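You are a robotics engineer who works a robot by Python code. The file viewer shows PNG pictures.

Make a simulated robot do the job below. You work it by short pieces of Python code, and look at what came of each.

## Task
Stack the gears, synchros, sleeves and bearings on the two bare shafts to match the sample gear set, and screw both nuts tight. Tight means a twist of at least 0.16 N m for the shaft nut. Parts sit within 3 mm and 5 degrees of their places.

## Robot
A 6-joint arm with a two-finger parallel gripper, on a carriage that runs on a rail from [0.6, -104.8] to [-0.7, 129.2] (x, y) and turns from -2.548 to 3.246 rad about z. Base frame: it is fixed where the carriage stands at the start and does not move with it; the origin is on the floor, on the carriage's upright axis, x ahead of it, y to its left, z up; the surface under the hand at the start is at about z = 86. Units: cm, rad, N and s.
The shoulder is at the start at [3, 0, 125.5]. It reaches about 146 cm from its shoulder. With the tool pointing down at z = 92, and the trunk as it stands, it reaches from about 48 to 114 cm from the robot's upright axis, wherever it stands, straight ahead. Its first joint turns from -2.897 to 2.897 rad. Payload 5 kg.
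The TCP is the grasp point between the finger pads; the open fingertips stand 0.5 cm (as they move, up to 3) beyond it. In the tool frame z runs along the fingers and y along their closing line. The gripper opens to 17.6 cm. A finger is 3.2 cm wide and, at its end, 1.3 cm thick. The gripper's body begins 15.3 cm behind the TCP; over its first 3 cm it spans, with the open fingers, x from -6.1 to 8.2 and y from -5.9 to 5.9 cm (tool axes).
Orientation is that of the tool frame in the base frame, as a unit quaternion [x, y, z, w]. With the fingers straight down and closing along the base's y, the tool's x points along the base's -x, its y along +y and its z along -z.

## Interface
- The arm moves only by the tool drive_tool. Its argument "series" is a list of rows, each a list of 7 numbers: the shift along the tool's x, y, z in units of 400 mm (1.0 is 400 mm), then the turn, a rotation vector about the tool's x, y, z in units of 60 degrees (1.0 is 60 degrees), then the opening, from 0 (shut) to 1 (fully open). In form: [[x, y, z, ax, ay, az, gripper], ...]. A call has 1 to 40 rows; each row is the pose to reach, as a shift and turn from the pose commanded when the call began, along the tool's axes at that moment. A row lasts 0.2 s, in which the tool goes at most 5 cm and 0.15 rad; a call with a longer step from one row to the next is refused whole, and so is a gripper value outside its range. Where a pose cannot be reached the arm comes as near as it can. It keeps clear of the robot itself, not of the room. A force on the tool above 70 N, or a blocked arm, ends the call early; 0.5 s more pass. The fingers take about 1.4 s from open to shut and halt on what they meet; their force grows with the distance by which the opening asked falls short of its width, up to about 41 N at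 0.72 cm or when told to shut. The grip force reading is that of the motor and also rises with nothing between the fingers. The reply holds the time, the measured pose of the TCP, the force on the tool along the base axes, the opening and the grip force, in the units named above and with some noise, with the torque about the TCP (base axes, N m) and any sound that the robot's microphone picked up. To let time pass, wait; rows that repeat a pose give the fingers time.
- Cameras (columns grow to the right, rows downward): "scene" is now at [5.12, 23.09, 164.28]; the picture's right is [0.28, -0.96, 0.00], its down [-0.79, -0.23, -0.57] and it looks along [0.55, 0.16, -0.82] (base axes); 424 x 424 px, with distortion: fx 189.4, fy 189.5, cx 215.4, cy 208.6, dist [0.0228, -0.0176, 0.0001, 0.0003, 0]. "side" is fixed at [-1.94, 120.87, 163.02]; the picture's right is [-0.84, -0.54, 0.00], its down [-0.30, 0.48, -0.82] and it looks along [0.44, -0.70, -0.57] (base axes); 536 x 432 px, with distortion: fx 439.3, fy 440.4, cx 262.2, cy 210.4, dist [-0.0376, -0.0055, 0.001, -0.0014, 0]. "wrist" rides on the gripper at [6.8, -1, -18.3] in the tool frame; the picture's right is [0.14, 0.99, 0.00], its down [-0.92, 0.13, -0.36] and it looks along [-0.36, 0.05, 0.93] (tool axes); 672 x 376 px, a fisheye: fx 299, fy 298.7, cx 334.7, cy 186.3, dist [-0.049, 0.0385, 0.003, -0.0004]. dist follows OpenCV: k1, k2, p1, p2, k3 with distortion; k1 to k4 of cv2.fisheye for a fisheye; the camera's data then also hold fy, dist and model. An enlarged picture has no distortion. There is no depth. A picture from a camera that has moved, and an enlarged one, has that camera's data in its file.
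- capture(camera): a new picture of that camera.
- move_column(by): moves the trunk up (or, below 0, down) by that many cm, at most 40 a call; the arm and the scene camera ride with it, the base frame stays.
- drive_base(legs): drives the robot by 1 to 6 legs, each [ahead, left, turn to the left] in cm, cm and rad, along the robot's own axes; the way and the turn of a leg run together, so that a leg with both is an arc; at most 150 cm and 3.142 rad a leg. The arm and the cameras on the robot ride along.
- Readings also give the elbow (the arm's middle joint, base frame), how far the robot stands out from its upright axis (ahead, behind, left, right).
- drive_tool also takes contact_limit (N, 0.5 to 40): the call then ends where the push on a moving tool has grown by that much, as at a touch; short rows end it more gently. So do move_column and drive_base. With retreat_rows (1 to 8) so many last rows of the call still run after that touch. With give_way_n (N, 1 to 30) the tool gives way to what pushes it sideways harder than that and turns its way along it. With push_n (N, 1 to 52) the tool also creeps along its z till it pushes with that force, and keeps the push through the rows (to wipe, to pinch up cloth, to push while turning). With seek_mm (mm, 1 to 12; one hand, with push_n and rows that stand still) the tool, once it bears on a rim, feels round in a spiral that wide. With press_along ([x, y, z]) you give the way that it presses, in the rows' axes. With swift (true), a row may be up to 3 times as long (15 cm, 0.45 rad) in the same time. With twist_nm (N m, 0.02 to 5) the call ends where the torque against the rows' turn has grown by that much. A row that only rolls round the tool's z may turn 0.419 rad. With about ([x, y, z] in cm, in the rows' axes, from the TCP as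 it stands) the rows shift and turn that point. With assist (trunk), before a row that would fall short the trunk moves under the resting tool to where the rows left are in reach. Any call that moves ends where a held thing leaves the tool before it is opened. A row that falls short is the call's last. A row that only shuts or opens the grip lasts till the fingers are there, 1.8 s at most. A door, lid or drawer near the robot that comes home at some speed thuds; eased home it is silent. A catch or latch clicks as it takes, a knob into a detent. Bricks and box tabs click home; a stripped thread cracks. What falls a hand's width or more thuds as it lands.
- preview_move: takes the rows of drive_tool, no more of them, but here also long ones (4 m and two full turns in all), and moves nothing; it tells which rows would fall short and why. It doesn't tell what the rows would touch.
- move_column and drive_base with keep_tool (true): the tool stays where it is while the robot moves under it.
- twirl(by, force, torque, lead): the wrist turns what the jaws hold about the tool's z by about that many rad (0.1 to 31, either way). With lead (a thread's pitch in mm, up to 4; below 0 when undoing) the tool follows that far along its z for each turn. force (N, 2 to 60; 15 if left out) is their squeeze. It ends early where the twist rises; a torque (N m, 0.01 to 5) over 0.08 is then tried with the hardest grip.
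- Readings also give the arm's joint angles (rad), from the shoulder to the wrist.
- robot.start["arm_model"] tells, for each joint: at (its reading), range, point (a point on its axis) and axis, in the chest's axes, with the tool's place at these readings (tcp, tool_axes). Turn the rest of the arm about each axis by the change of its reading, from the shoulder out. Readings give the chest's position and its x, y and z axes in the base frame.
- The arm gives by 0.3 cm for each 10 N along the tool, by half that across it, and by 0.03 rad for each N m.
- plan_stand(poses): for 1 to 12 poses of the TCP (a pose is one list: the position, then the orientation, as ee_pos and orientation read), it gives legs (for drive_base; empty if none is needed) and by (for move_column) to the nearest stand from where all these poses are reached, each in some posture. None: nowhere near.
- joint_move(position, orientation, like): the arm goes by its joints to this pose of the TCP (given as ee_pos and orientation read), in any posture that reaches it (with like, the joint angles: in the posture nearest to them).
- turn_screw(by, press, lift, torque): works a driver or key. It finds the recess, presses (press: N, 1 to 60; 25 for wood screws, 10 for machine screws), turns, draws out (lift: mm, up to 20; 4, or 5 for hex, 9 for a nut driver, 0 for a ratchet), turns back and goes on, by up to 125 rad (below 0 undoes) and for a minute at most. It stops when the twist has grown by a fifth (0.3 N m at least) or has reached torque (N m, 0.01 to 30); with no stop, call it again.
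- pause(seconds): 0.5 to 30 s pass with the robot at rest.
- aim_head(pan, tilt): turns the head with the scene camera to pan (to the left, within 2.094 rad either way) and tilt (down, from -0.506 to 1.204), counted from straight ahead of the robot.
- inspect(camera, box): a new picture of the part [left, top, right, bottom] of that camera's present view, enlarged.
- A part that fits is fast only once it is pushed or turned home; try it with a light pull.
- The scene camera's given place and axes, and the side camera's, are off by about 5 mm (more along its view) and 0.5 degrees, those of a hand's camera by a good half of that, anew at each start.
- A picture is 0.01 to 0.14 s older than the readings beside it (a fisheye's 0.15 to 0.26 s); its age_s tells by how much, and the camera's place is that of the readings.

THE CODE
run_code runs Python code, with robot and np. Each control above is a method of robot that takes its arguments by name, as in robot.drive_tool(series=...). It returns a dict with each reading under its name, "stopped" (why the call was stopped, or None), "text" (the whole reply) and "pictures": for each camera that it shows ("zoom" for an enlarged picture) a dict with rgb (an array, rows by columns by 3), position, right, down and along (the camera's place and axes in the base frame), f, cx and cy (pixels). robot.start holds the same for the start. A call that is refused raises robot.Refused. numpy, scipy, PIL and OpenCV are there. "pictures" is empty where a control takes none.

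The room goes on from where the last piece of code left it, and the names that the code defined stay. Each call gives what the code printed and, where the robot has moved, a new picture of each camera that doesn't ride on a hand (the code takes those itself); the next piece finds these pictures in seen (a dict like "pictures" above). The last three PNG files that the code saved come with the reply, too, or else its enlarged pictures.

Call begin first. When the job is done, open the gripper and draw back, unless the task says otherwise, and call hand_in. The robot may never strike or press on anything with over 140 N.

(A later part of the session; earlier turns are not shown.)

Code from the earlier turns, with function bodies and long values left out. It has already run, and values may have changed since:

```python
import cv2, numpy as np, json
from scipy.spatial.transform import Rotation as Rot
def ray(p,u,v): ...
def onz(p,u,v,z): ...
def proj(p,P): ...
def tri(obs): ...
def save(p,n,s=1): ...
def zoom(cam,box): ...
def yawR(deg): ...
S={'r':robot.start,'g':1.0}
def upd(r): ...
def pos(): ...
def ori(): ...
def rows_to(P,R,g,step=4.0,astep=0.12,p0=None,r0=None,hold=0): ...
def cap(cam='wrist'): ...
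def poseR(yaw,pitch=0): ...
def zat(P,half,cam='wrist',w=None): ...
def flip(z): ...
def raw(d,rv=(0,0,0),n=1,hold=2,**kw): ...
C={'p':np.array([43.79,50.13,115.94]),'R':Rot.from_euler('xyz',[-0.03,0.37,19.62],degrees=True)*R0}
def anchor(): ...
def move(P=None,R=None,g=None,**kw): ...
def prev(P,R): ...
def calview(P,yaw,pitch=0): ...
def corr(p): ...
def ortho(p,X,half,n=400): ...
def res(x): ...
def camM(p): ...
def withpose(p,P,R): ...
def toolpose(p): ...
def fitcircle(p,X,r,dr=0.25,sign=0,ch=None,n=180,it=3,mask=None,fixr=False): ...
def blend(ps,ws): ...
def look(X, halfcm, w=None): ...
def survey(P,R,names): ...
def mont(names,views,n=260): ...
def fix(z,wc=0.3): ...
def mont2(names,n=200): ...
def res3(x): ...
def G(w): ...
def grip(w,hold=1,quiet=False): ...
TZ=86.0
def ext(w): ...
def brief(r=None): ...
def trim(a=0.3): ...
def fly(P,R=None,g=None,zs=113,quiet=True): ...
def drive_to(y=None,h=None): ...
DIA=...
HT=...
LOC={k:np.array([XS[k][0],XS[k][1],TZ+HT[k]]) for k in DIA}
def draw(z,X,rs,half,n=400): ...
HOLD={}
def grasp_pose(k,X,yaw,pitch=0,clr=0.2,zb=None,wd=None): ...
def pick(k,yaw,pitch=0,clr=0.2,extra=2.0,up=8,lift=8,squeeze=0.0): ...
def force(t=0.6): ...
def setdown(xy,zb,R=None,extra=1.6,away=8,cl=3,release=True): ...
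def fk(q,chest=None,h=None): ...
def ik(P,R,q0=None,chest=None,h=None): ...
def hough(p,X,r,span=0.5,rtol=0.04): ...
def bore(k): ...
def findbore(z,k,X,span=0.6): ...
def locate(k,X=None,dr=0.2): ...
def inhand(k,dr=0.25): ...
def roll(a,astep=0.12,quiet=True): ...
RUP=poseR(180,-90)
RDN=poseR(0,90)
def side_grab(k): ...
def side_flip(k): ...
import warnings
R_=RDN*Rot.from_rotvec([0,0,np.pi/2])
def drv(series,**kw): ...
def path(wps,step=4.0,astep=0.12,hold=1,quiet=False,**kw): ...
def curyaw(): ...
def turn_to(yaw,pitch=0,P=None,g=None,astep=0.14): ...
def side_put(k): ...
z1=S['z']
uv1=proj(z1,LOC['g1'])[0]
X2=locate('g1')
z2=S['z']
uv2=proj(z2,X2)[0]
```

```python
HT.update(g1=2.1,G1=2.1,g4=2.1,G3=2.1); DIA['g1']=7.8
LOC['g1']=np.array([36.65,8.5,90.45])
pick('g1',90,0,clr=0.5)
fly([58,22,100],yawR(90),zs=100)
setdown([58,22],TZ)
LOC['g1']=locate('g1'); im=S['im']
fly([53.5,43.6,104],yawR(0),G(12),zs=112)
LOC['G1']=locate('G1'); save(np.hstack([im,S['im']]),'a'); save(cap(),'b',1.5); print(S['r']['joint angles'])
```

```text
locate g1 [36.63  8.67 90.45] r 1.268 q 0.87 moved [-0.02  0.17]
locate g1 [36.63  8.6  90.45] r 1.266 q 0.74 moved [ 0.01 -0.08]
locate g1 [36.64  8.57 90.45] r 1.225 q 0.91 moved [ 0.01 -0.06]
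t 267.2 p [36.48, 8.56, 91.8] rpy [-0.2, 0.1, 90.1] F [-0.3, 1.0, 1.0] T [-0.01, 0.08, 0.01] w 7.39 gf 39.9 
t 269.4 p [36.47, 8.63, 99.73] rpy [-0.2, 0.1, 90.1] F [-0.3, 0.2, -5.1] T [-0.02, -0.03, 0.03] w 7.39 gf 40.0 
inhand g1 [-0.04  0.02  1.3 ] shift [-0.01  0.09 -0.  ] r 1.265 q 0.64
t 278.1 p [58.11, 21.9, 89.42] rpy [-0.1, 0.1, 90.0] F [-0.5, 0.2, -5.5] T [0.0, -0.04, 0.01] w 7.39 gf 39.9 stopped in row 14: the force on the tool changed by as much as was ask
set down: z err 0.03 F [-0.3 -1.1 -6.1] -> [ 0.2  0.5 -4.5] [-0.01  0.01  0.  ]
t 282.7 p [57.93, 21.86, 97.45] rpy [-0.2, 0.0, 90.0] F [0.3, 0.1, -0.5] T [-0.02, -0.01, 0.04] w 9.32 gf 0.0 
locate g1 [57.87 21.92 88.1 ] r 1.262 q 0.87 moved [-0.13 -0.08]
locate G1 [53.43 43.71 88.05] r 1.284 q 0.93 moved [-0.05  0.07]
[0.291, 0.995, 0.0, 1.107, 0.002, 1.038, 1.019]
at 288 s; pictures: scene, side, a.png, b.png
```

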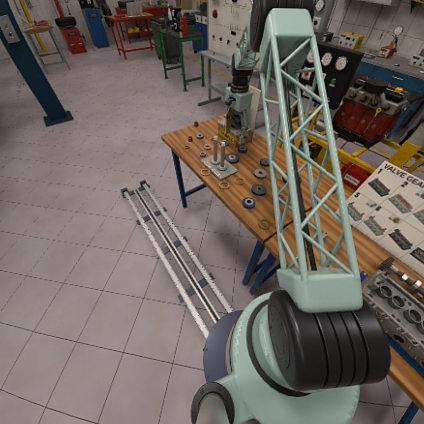

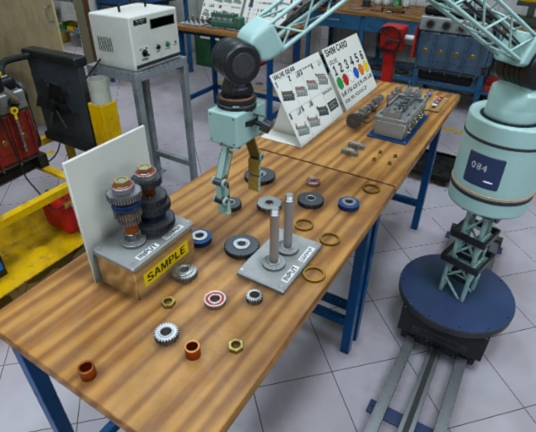

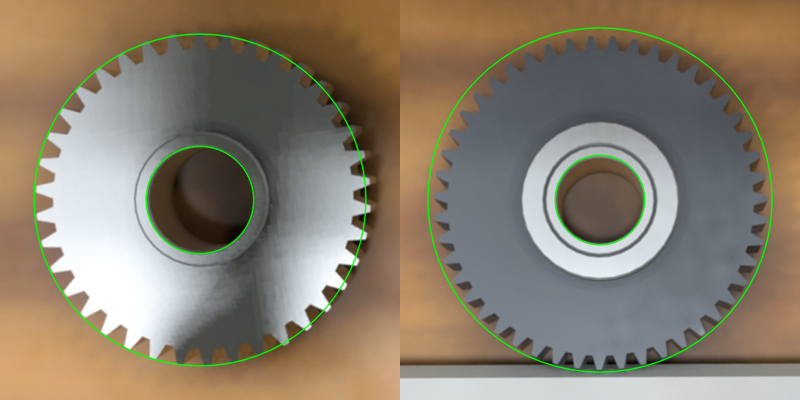

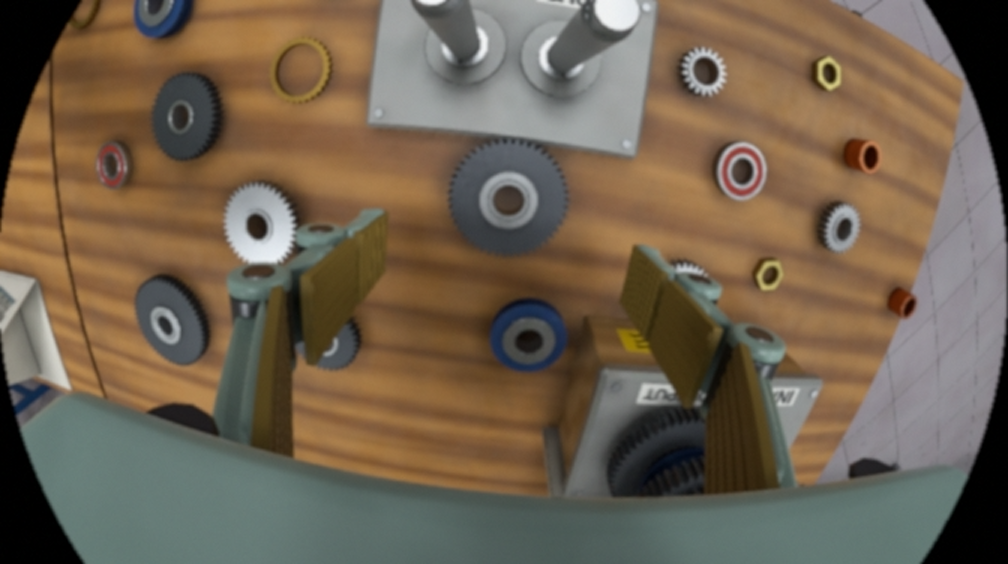

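```python
DIA['G1']=9.55; LOC['G1'][2]=88.1
def pick(k,yaw,pitch=0,clr=0.2,extra=2.0,up=8,lift=8,squeeze=0.0,side=(0,0)):
    X=LOC[k]; P,R=grasp_pose(k,X,yaw,pitch,clr)
    move(P+[0,0,up],R,G(DIA[k]+extra),step=3,hold=3,quiet=True); upd(robot.pause(seconds=0.5)); trim(0.3)
    X=locate(k,dr=0.3); im0=S['im']; 
    if S['q']<0.45: raise RuntimeError('part not found')
    LOC[k]=X; P,R=grasp_pose(k,X,yaw,pitch,clr)
    r=move(P+[0,0,HT[k]+0.6],R,step=1.0,hold=2,quiet=True); upd(robot.pause(seconds=0.5))
    X2=locate(k); 
    if S['q']<0.45 or np.linalg.norm(X2-X)>0.35: raise RuntimeError('part not where expected')
    X=(X+X2)/2; LOC[k]=X; P,R=grasp_pose(k,X,yaw,pitch,clr)
    r=move(P,R,step=0.3,contact_limit=6,hold=2,quiet=True)
    if r['stopped']: raise RuntimeError('touch on the way down')
    upd(robot.pause(seconds=0.5)); X2=locate(k)
    if S['q']<0.45 or np.linalg.norm(X2-X)>0.35: raise RuntimeError('part not where expected')
    move(None,None,G(DIA[k]+0.5),hold=1,quiet=True)
    move(None,None,squeeze,hold=3)
    Pm,Rm=blend([(pos(),ori()),(C['p'],C['R'])],[1,1])
    HOLD.clear(); HOLD.update(k=k,c=Rm.inv().apply(X-Pm),R=R,pitch=pitch,yaw=yaw,w=S['r']['gripper_width'])
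    sd=np.array([side[0],side[1],0.])
    path([(P+[0,0,1]+sd*0.3,None,None,0.35),(P+[0,0,lift]+sd,None,None,1.5)],hold=2)
    c,q=inhand(k)
    if q>0.45: HOLD['c']=c
    S['im']=np.hstack([im0,S['im']])
pick('G1',0,0,side=(1,0)); im=S['im']
path([([55,43,113],None,None,2.5),([50,20,113],None,None,3),([37,17,104],yawR(0),None,2.5)],hold=2); trim()
LOC['hub2']=locate('hub2',np.array([36.9,8.3,88.35])); PED=LOC['hub2'].copy()
save(np.hstack([im,S['im']]),'a')
setdown(PED[:2],PED[2],yawR(0))
LOC['G1']=locate('G1'); save(S['im'],'b')
```

```text
locate G1 [53.47 43.68 88.1 ] r 1.259 q 0.7 moved [ 0.04 -0.03]
locate G1 [53.48 43.68 88.1 ] r 1.253 q 0.67 moved [0.01 0.  ]
locate G1 [53.47 43.69 88.1 ] r 1.253 q 0.67 moved [-0.    0.01]
t 297.4 p [53.37, 43.49, 88.78] rpy [0.1, -0.0, 0.1] F [0.0, -1.5, 0.4] T [0.16, -0.09, -0.02] w 9.17 gf 40.3 
t 299.7 p [54.36, 43.48, 96.77] rpy [-0.1, 0.1, 0.1] F [0.7, -0.6, -8.0] T [0.04, 0.02, 0.0] w 9.17 gf 40.5 
inhand G1 [-0.13  0.03  0.72] shift [-0.08 -0.07 -0.  ] r 1.292 q 0.88
t 305.2 p [37.0, 16.89, 104.06] rpy [-0.2, 0.2, -0.0] F [0.5, 0.3, -6.8] T [-0.04, 0.06, -0.02] w 9.17 gf 40.0 
locate hub2 [36.88  8.27 88.35] r 1.287 q 0.96 moved [-0.02 -0.03]
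t 312.0 p [36.71, 8.25, 91.22] rpy [-0.1, 0.0, 0.1] F [0.6, -0.2, -8.6] T [0.02, 0.0, -0.02] w 9.17 gf 40.2 stopped in row 13: the force on the tool changed by as much as was ask
set down: z err 0.04 F [ 0.1  0.1 -8.8] -> [ 0.  -0.5 -8.5] [-0.02  0.01 -0.01]
t 316.3 p [36.61, 8.13, 99.28] rpy [-0.1, 0.0, 0.1] F [0.1, -0.2, -0.5] T [-0.02, 0.02, 0.0] w 11.03 gf 0.0 
locate G1 [36.81  8.25 90.45] r 1.257 q 0.7 moved [-0.06 -0.02]
at 316 s; pictures: scene, side, a.png, b.png
```

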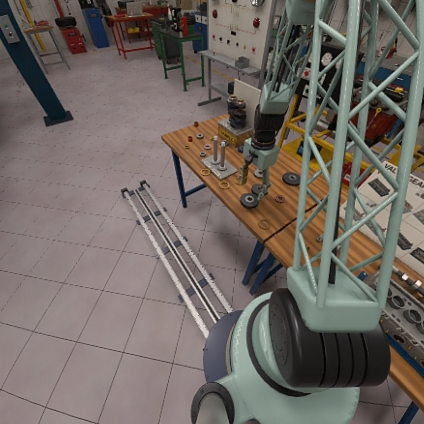

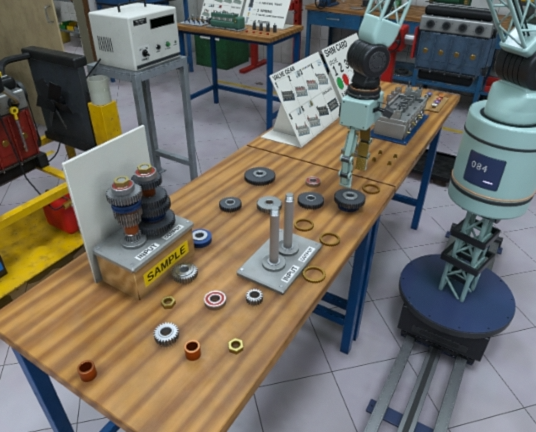

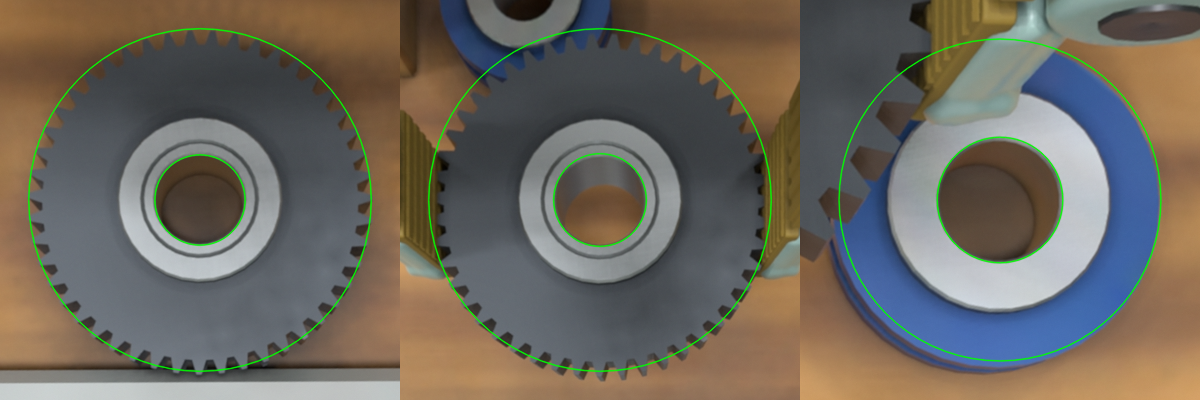

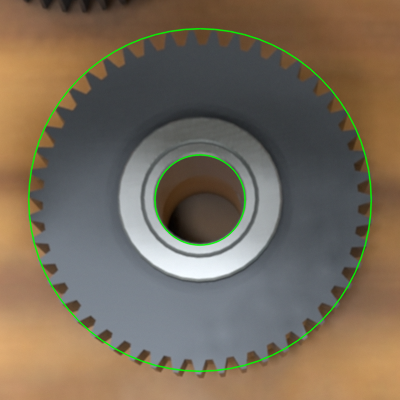

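```python
turn_to(180,0,P=[36,8.3,104])
move([28,8.3,100],RUP,astep=0.1); trim(); print(S['r']['joint angles'])
move([27,8.3,93],RUP,step=1.5,hold=2); trim()
z=side_grab('G1'); save(zoom('side',[320,170,420,240]),'b',2)
```

```text
t 326.0 p [27.79, 8.34, 99.96] rpy [-90.0, 89.9, 90.0] F [0.1, 1.1, -0.2] T [0.0, -0.03, -0.02] w 11.03 gf 0.1 
[-0.393, 1.187, 0.0, 2.304, -1.45, 1.529, 0.347]
t 327.5 p [26.98, 8.19, 92.89] rpy [-161.6, 89.7, 18.5] F [-0.6, 0.4, -0.1] T [0.0, 0.0, 0.0] w 11.03 gf 0.2 
t 333.6 p [35.85, 8.05, 89.25] rpy [180.0, 90.0, 0.0] F [0.1, 0.4, 0.6] T [0.01, 0.01, 0.01] w 11.54 gf 0.1 
top centre should be at [[332.55442998 356.2592035 ]] tcp [35.91  8.08 89.23]
at 334 s; pictures: scene, side, a.png, b.png
```

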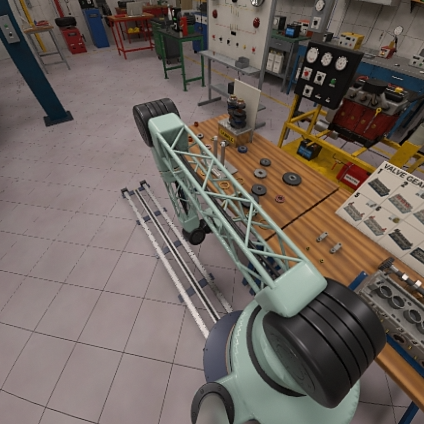

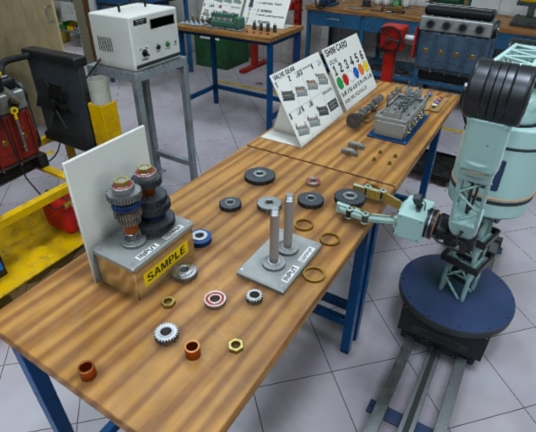

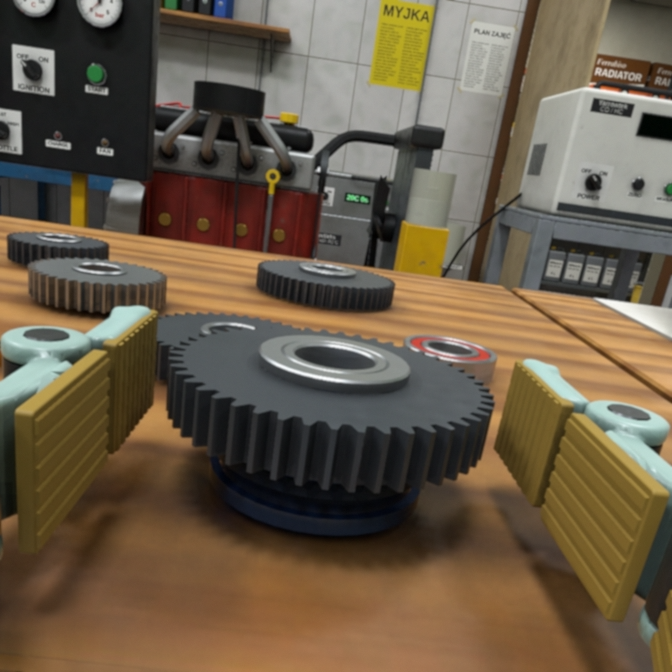

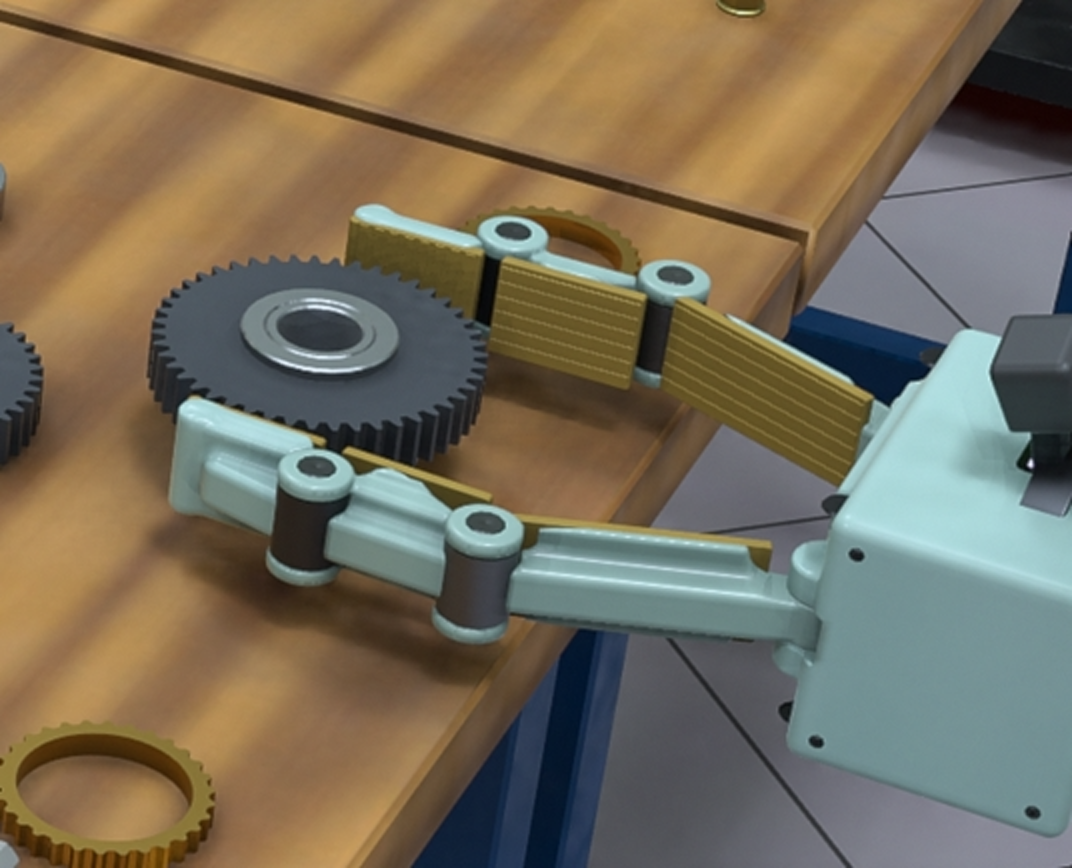

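```python
move(C['p']+[0,0.12,0],hold=2)
side_flip('G1'); save(zoom('side',[320,130,440,240]),'b',2)
```

```text
t 334.8 p [36.13, 8.31, 89.19] rpy [-153.4, 89.8, 26.5] F [-0.2, 0.4, -0.1] T [-0.02, -0.01, 0.0] w 11.54 gf 0.0 
t 337.2 p [36.12, 8.3, 89.21] rpy [68.2, 89.6, -111.8] F [0.4, -0.2, 1.3] T [0.01, 0.0, 0.02] w 9.12 gf 40.5 
t 339.9 p [36.2, 8.33, 102.15] rpy [90.1, 89.9, -90.1] F [-0.5, -0.1, -7.6] T [-0.01, 0.05, -0.05] w 9.12 gf 39.9 
t 347.8 p [35.91, 8.37, 102.25] rpy [26.5, -89.8, -26.6] F [0.6, -0.2, -8.3] T [0.02, 0.03, -0.02] w 9.12 gf 40.3 
t 348.5 p [35.91, 8.37, 102.25] rpy [90.0, -89.9, -90.0] F [-0.6, 0.0, -8.4] T [0.0, 0.1, -0.01] w 9.12 gf 40.2 
[-0.232, 1.147, 0.0, 2.33, -1.602, 1.58, -2.803]
at 349 s; pictures: scene, side, a.png, b.png
```

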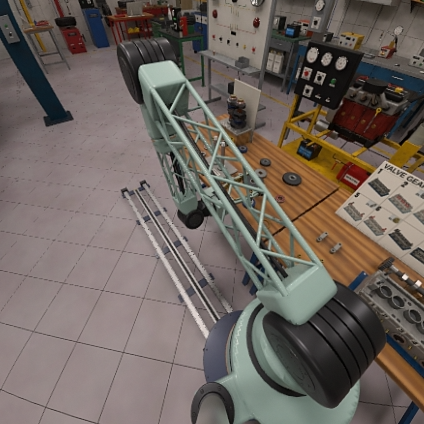

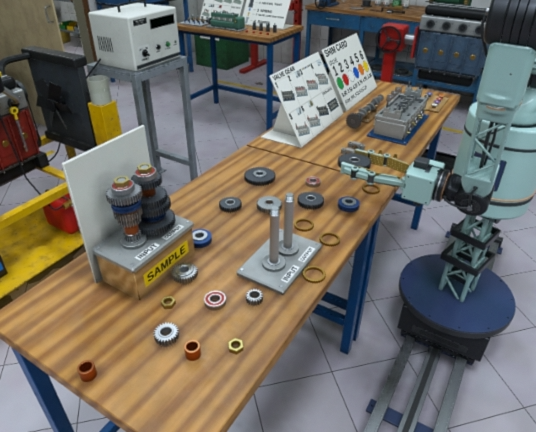

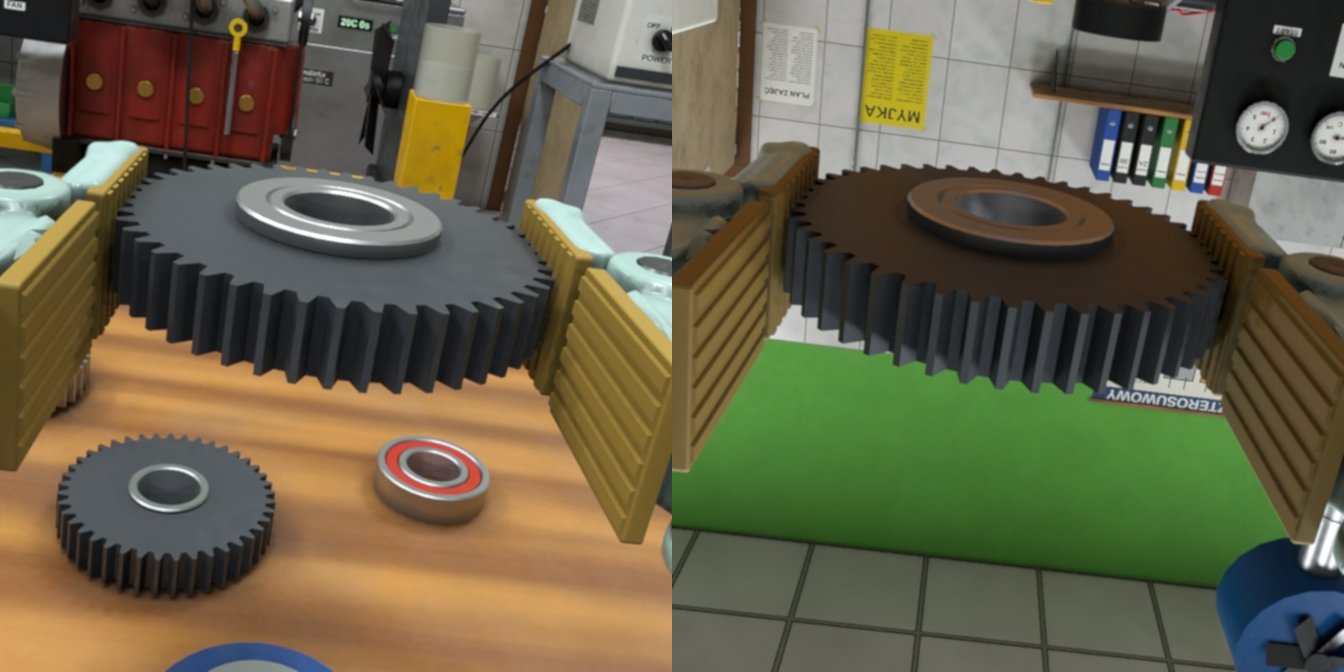

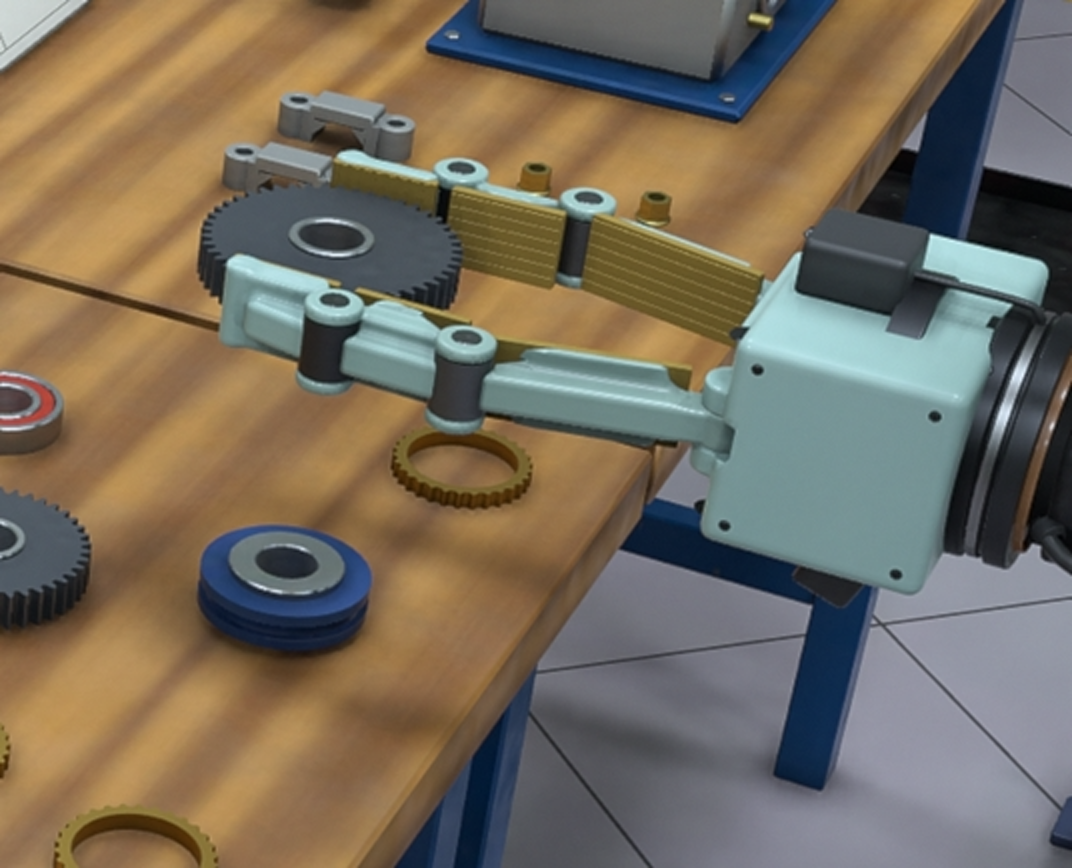

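```python
side_put('G1')
turn_to(90)
LOC['G1']=locate('G1',np.array([36.9,8.3,90.45])); im=S['im']
fly([70.3,7.9,102],yawR(90),G(13.2),zs=104)
LOC['G3'][2]=88.1
pick('G3',90,0)
save(np.hstack([im,S['im']]),'a'); save(cap(),'b',1.5)
```

```text
t 354.9 p [35.89, 8.27, 89.75] rpy [-135.0, -89.8, 135.0] F [0.2, -0.4, -6.2] T [-0.06, 0.02, 0.01] w 9.12 gf 39.9 stopped in row 13: the force on the tool changed by as much as was ask
dz 0.49 [ 0.4 -0.1 -8.4] [-0.2 -0.1 -5.9] [-0.08 -0.01  0.01]
t 370.9 p [36.99, 8.54, 102.09] rpy [0.2, 0.0, 179.7] F [-0.3, -0.2, -0.4] T [0.02, 0.03, 0.0] w 11.58 gf 0.0 
[0.361, 0.585, 0.0, 2.166, -0.007, 0.393, -2.185] 179.89686799427716
locate G1 [36.6   8.31 90.45] r 1.287 q 0.97 moved [-0.3   0.01]
locate G3 [70.34  7.93 88.1 ] r 1.284 q 1.01 moved [0.01 0.05]
locate G3 [70.28  7.95 88.1 ] r 1.255 q 0.84 moved [-0.06  0.03]
locate G3 [70.39  7.94 88.1 ] r 1.222 q 0.88 moved [ 0.08 -0.  ]
t 386.1 p [70.32, 7.95, 88.62] rpy [0.1, 0.1, 89.8] F [-0.4, 0.1, 3.9] T [-0.01, 0.06, 0.04] w 10.38 gf 40.5 
t 388.3 p [70.37, 7.99, 96.28] rpy [0.2, 0.2, 89.7] F [0.0, 0.6, -10.5] T [-0.04, 0.02, 0.0] w 10.38 gf 40.0 
inhand G3 [-0.04  0.05  0.51] shift [-0.05  0.05 -0.  ] r 1.261 q 0.69
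at 389 s; pictures: scene, side, a.png, b.png
```

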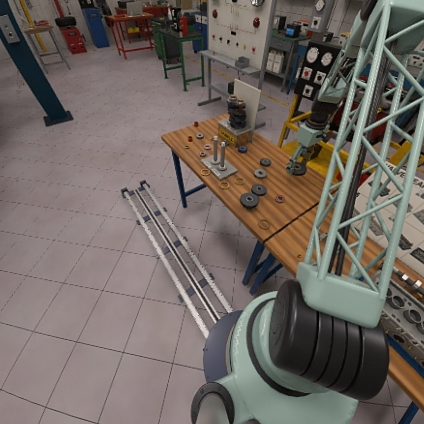

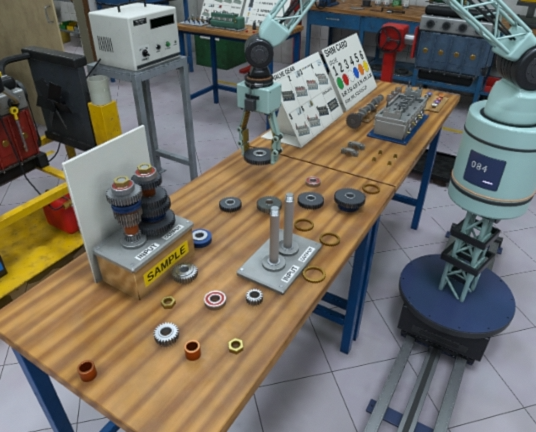

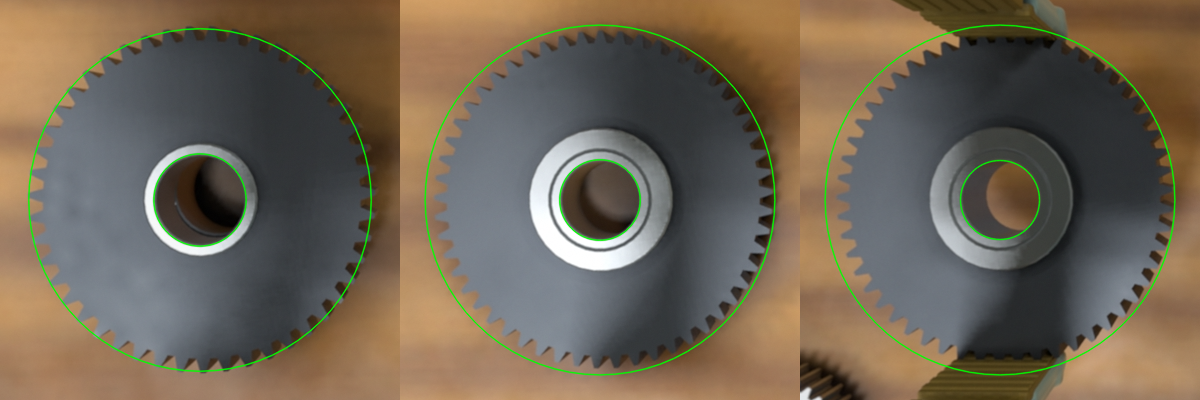

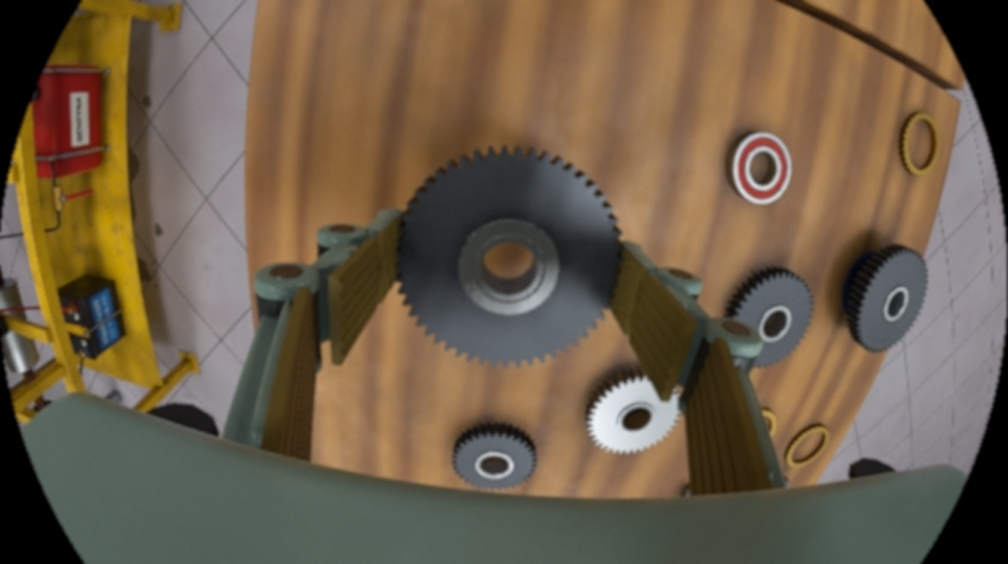

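```python
DIA['G3']=10.7
SH={'I':np.array([41.69,46.03,105.36]),'O':np.array([41.72,38.86,105.36])}
def see_shaft(s):
    z=look(SH[s],2.0); Xh,r_=hough(z,SH[s],0.89,0.4,0.02); X,r_,q=fitcircle(z,Xh,r_,dr=0.05,it=2)
    print('shaft',s,X.round(2),'r',round(r_,3),'q',round(q,2),'d',(X-SH[s]).round(2)[:2]); S['im2']=draw(z,X,[r_],2.0); return X,q,z
def above(s,gap,off=(0,0),R=None):
    R=C['R'] if R is None else R
    X=SH[s]+[off[0],off[1],gap+HT[HOLD['k']]]; return X-R.apply(HOLD['c'])
fly(above('O',3,(0,7),yawR(90)),yawR(90),zs=112)
inhand('G3'); X,q,z=see_shaft('O'); print(z['tp']-C['p'],S['r']['joint angles']); brief()
save(np.hstack([S['im'],S['im2']]),'a'); save(cap(),'b',1.5)
```

```text
inhand G3 [-0.06  0.02  0.51] shift [-0.02 -0.03 -0.  ] r 1.265 q 0.69
shaft O [ 41.74  38.92 105.36] r 0.887 q 1.01 d [0.02 0.06]
[ 0.05923316  0.09856028 -0.16645937] [0.175, 0.885, 0.0, 1.197, 0.003, 1.058, -0.442]
t 393.9 p [41.93, 45.99, 110.73] rpy [0.2, -0.2, 90.2] F [0.8, 0.1, -11.3] T [0.03, -0.07, 0.01] w 10.38 gf 40.2
at 394 s; pictures: scene, side, a.png, b.png
```

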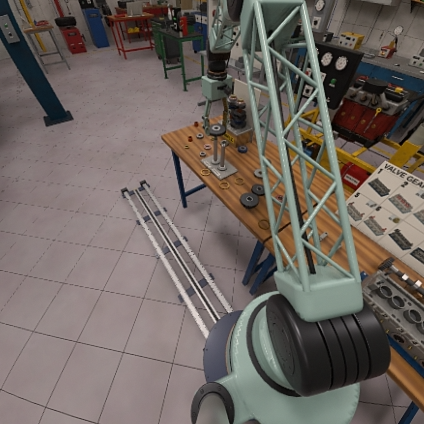

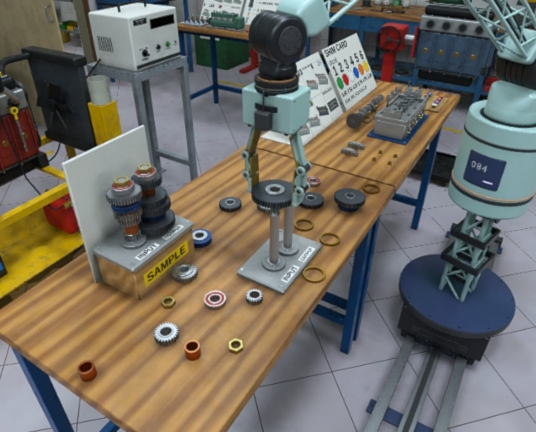

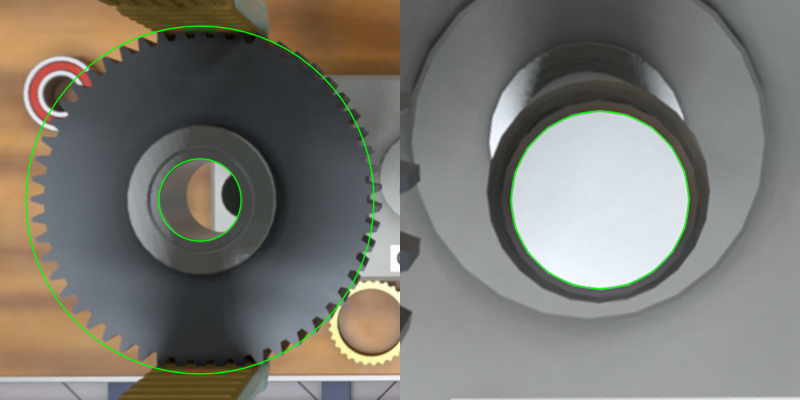

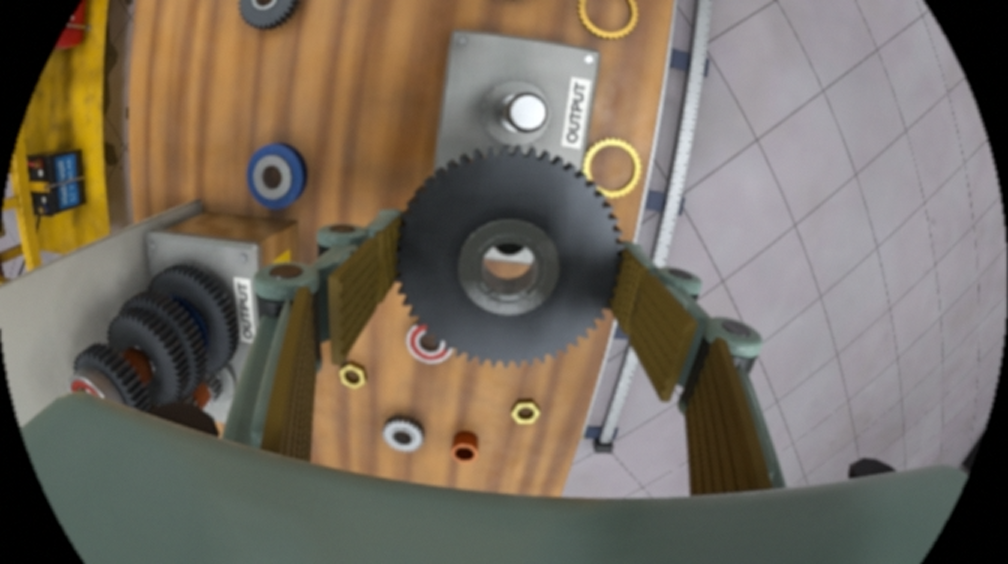

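```python
def align(s,gap=0.5,R=None):
    k=HOLD['k']; R=C['R'] if R is None else R
    move(above(s,2.5,(0,DIA[k]/2+2.2),R),R,step=2,hold=3,quiet=True)
    c,q=inhand(k); im=S['im']
    if q>0.45 and np.linalg.norm(c-HOLD['c'])<0.3: HOLD['c']=c
    else: raise RuntimeError('part moved in hand')
    X,q,z=see_shaft(s)
    if q<0.4 or np.linalg.norm(X-SH[s])>0.25: print('using stored shaft place'); X=SH[s]
    B=z['tp']+z['tR'].apply(HOLD['c'])
    d=X+[0,0,gap+HT[k]]-B
    # blend with the plain commanded estimate
    P=C['p']+d; P0=above(s,gap,(0,0),R); P[:2]=0.65*P[:2]+0.35*P0[:2]
    path([([P[0],P[1],C['p'][2]],None,None,1.5),(P,None,None,0.6)],hold=3)
    upd(robot.pause(seconds=0.5)); w=fix(cap()); B=w['tp']+w['tR'].apply(HOLD['c']); z=look(B,2.5,w)
    Bf,r_,q=findbore(z,k,B,0.3); Xs=np.array([Bf[0],Bf[1],SH[s][2]])
    S['im']=np.hstack([im,S['im2'],draw(z,Xs,[0.89,1.0],2.0)]); print('bore',Bf.round(2),'minus shaft',(Bf-SH[s]).round(2)); S['z']=z
align('O'); save(S['im'],'a'); save(zoom('side',[255,165,315,225]),'b',1.5)
```

```text
inhand G3 [-0.06  0.02  0.51] shift [-0.01 -0.03 -0.  ] r 1.266 q 0.66
shaft O [ 41.74  38.95 105.36] r 0.885 q 1.01 d [0.02 0.09]
t 397.9 p [41.78, 38.89, 108.54] rpy [0.2, -0.2, 90.2] F [0.3, -0.4, -10.8] T [-0.02, -0.02, -0.03] w 10.38 gf 40.3 
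bore [ 41.67  38.89 108.03] minus shaft [-0.05  0.03  2.67]
at 398 s; pictures: scene, side, a.png, b.png
```

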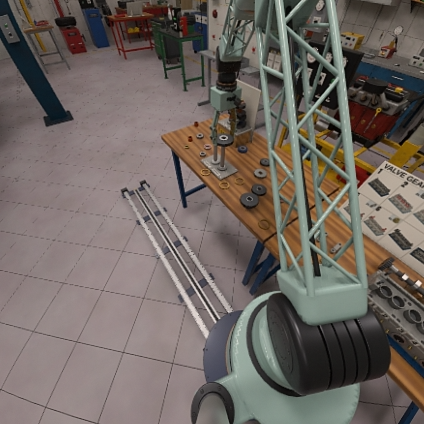

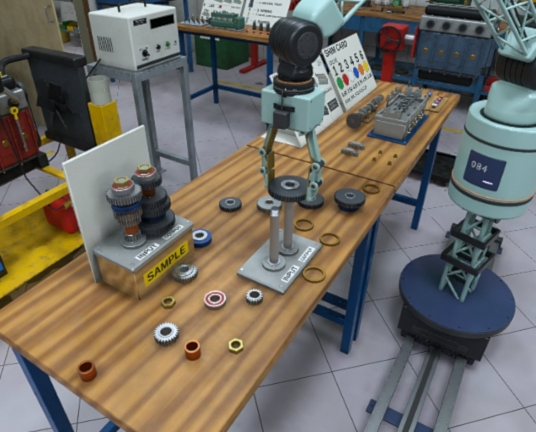

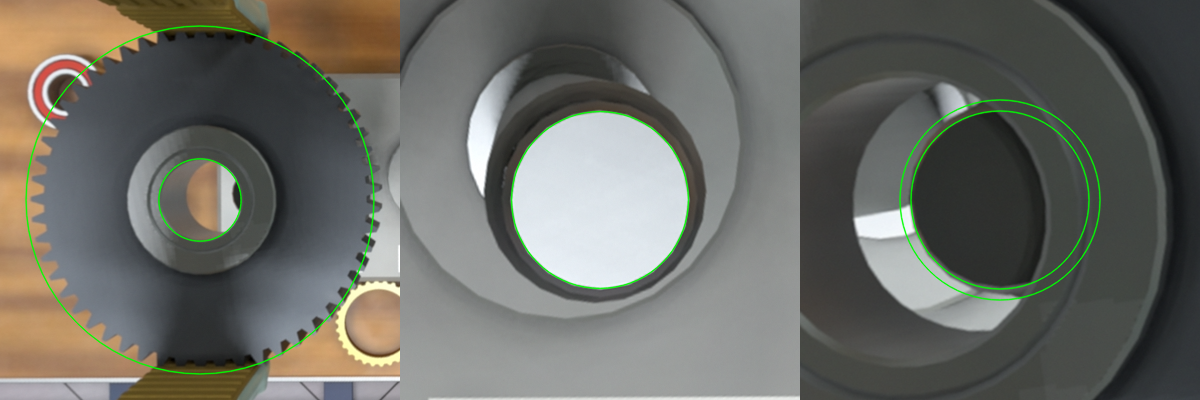

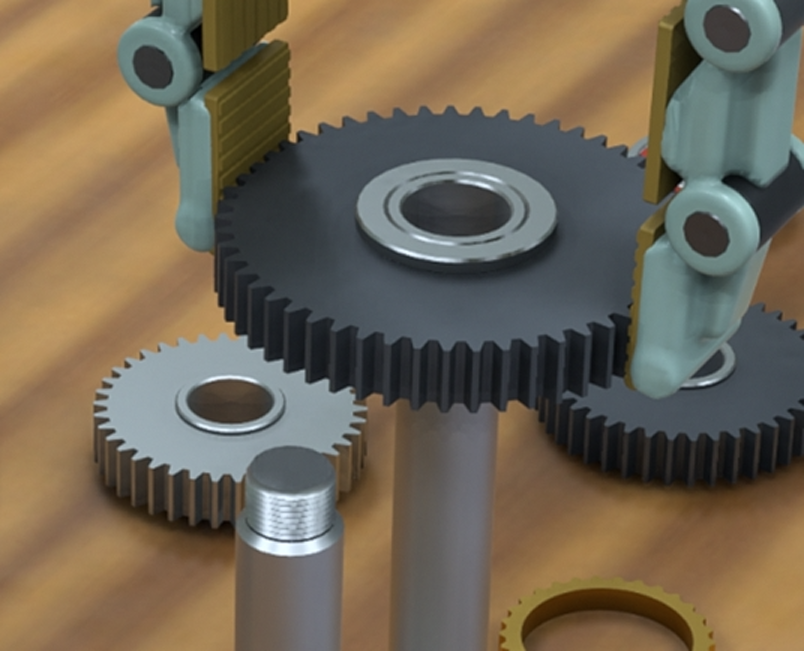

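```python
def bottom(): 
    return (pos()+ori().apply(HOLD['c']))[2]-HT[HOLD['k']]
def lower_to(zb,F0,seg=2.5,step=0.25,cl=7,verbose=True):
    # slide the held part down till its underside is at zb; null the side force between segments
    fails=0
    while bottom()>zb+0.12:
        dz=min(seg,bottom()-zb)
        r=move(C['p']-[0,0,dz],step=step,contact_limit=cl,hold=1,quiet=True)
        F,T=force(0.5); dF=F-F0
        if verbose: print('  bottom',round(bottom(),2),'dF',dF.round(1),'T',T,'stop' if r['stopped'] else '')
        if np.linalg.norm(dF[:2])>1.5:
            d=np.clip(dF[:2]*0.014,-0.1,0.1); move(C['p']+[d[0],d[1],0],hold=1,quiet=True)
        if r['stopped']:
            fails+=1
            if fails>=3 or np.linalg.norm(dF[:2])<=1.5: return False
    return True
F0=np.mean([force()[0] for i in range(2)],0); print(F0)
ok=lower_to(102.5,F0,seg=1.2,step=0.12)
if ok: ok=lower_to(90.6,F0)
print(ok); save(cap(),'a',1.5); save(zoom('side',[235,170,335,300]),'b',1.5)
```

```text
[ -0.4   0.2 -10.1]
  bottom 104.63 dF [ 0.1  1.2 -0.5] T [ 0.01  0.01 -0.03] 
  bottom 103.52 dF [ 0.1 -0.1 -0.9] T [-0.01  0.    0.02] 
  bottom 102.54 dF [-0.8 -1.2 -0.5] T [-0.05  0.01 -0.02] 
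  bottom 99.93 dF [-0.7 -0.4  0.1] T [-0.02 -0.03 -0.03] 
  bottom 97.48 dF [-0.3 -0.3 -0.3] T [-0.01 -0.02  0.  ] 
  bottom 94.89 dF [-0.8  0.6 -0.8] T [-0.05  0.04 -0.01] 
  bottom 92.5 dF [1.3 1.3 0.2] T [ 0.05 -0.11 -0.01] 
  bottom 90.54 dF [-2.5  1.1  0.2] T [0.1  0.05 0.01] 
True
at 424 s; pictures: scene, side, a.png, b.png
```

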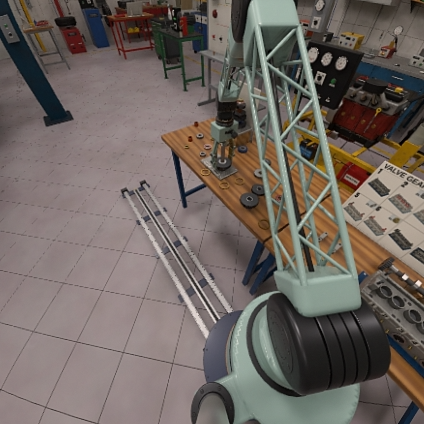

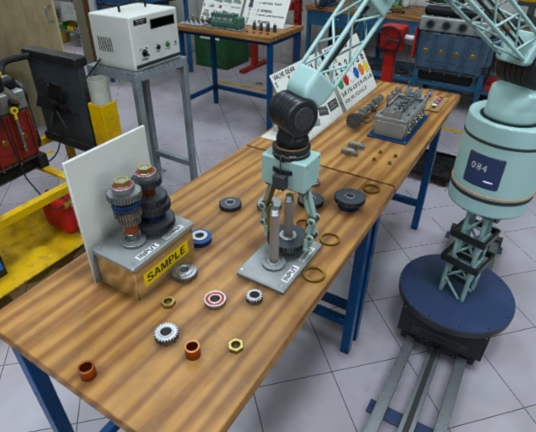

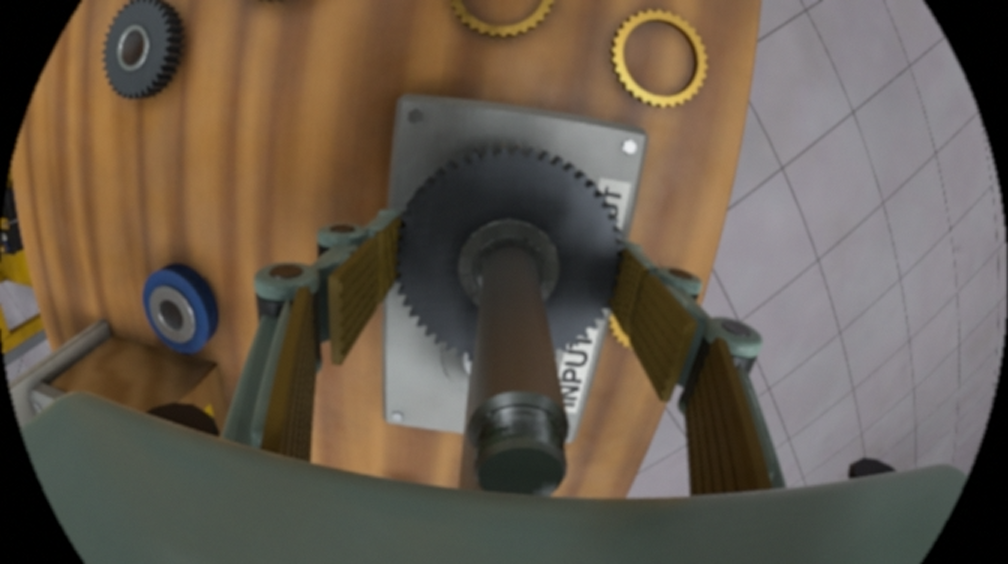

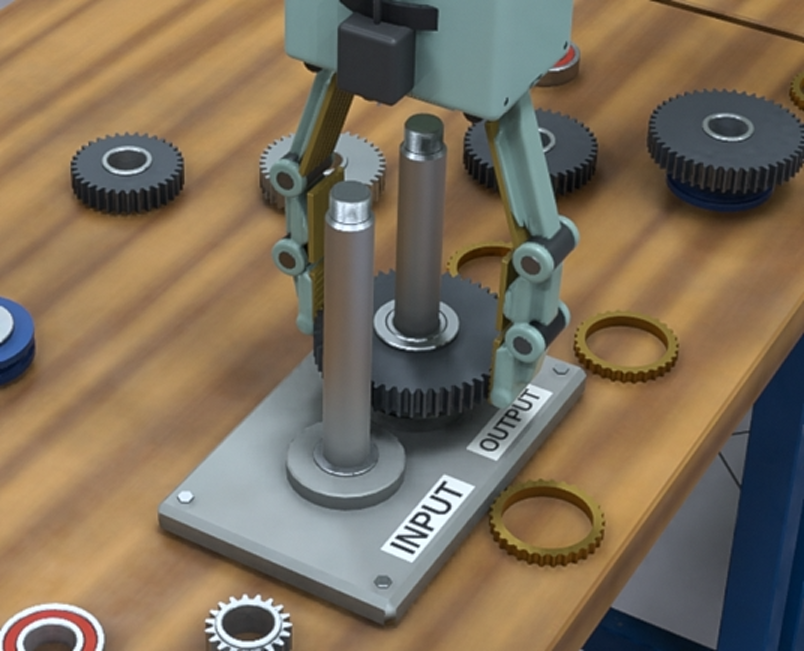

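```python
SEAT={}
def seat(zmin,F0,cl=4):
    r=move(C['p']-[0,0,bottom()-zmin],step=0.08,contact_limit=cl,hold=1,quiet=True)
    F,T=force(0.5); b=bottom(); print('seat: bottom',round(b,2),'dF',(F-F0).round(1),T,bool(r['stopped']))
    return b,bool(r['stopped'])
def press(F0,dz=0.15):
    b0=bottom(); move(C['p']-[0,0,dz],step=0.08,hold=2,quiet=True); F,T=force(0.5); print('press: bottom',round(bottom(),2),'dF',(F-F0).round(1),T); return F[2]-F0[2]
def release(extra=1.6,zs=110.5):
    k=HOLD['k']
    move(None,None,G(HOLD['w']+0.6),hold=2,quiet=True); move(None,None,G(HOLD['w']+0.3+extra),hold=2,quiet=True)
    p=C['p']; r=move(p+[0,0,2],step=0.5,contact_limit=6,quiet=True); assert not r['stopped']
    move([p[0],p[1],max(zs,p[2]+3)],step=2,hold=2); trim(); HOLD.clear()
b,st_=seat(88.3,F0); press(F0)
SEAT['G3']=b; save(zoom('side',[245,215,325,280]),'b',1.5)
```

```text
t 429.1 p [41.69, 38.96, 91.53] rpy [0.1, -0.2, 90.2] F [-0.6, -1.1, -9.5] T [0.02, 0.02, 0.0] w 10.38 gf 40.3 stopped in row 22: the force on the tool changed by as much as was ask
seat: bottom 88.92 dF [ 0.6 -0.9  1.6] [-0.01 -0.01  0.01] True
press: bottom 88.92 dF [-0.9 -0.7  4.5] [0.02 0.01 0.  ]
at 431 s; pictures: scene, side, b.png
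```

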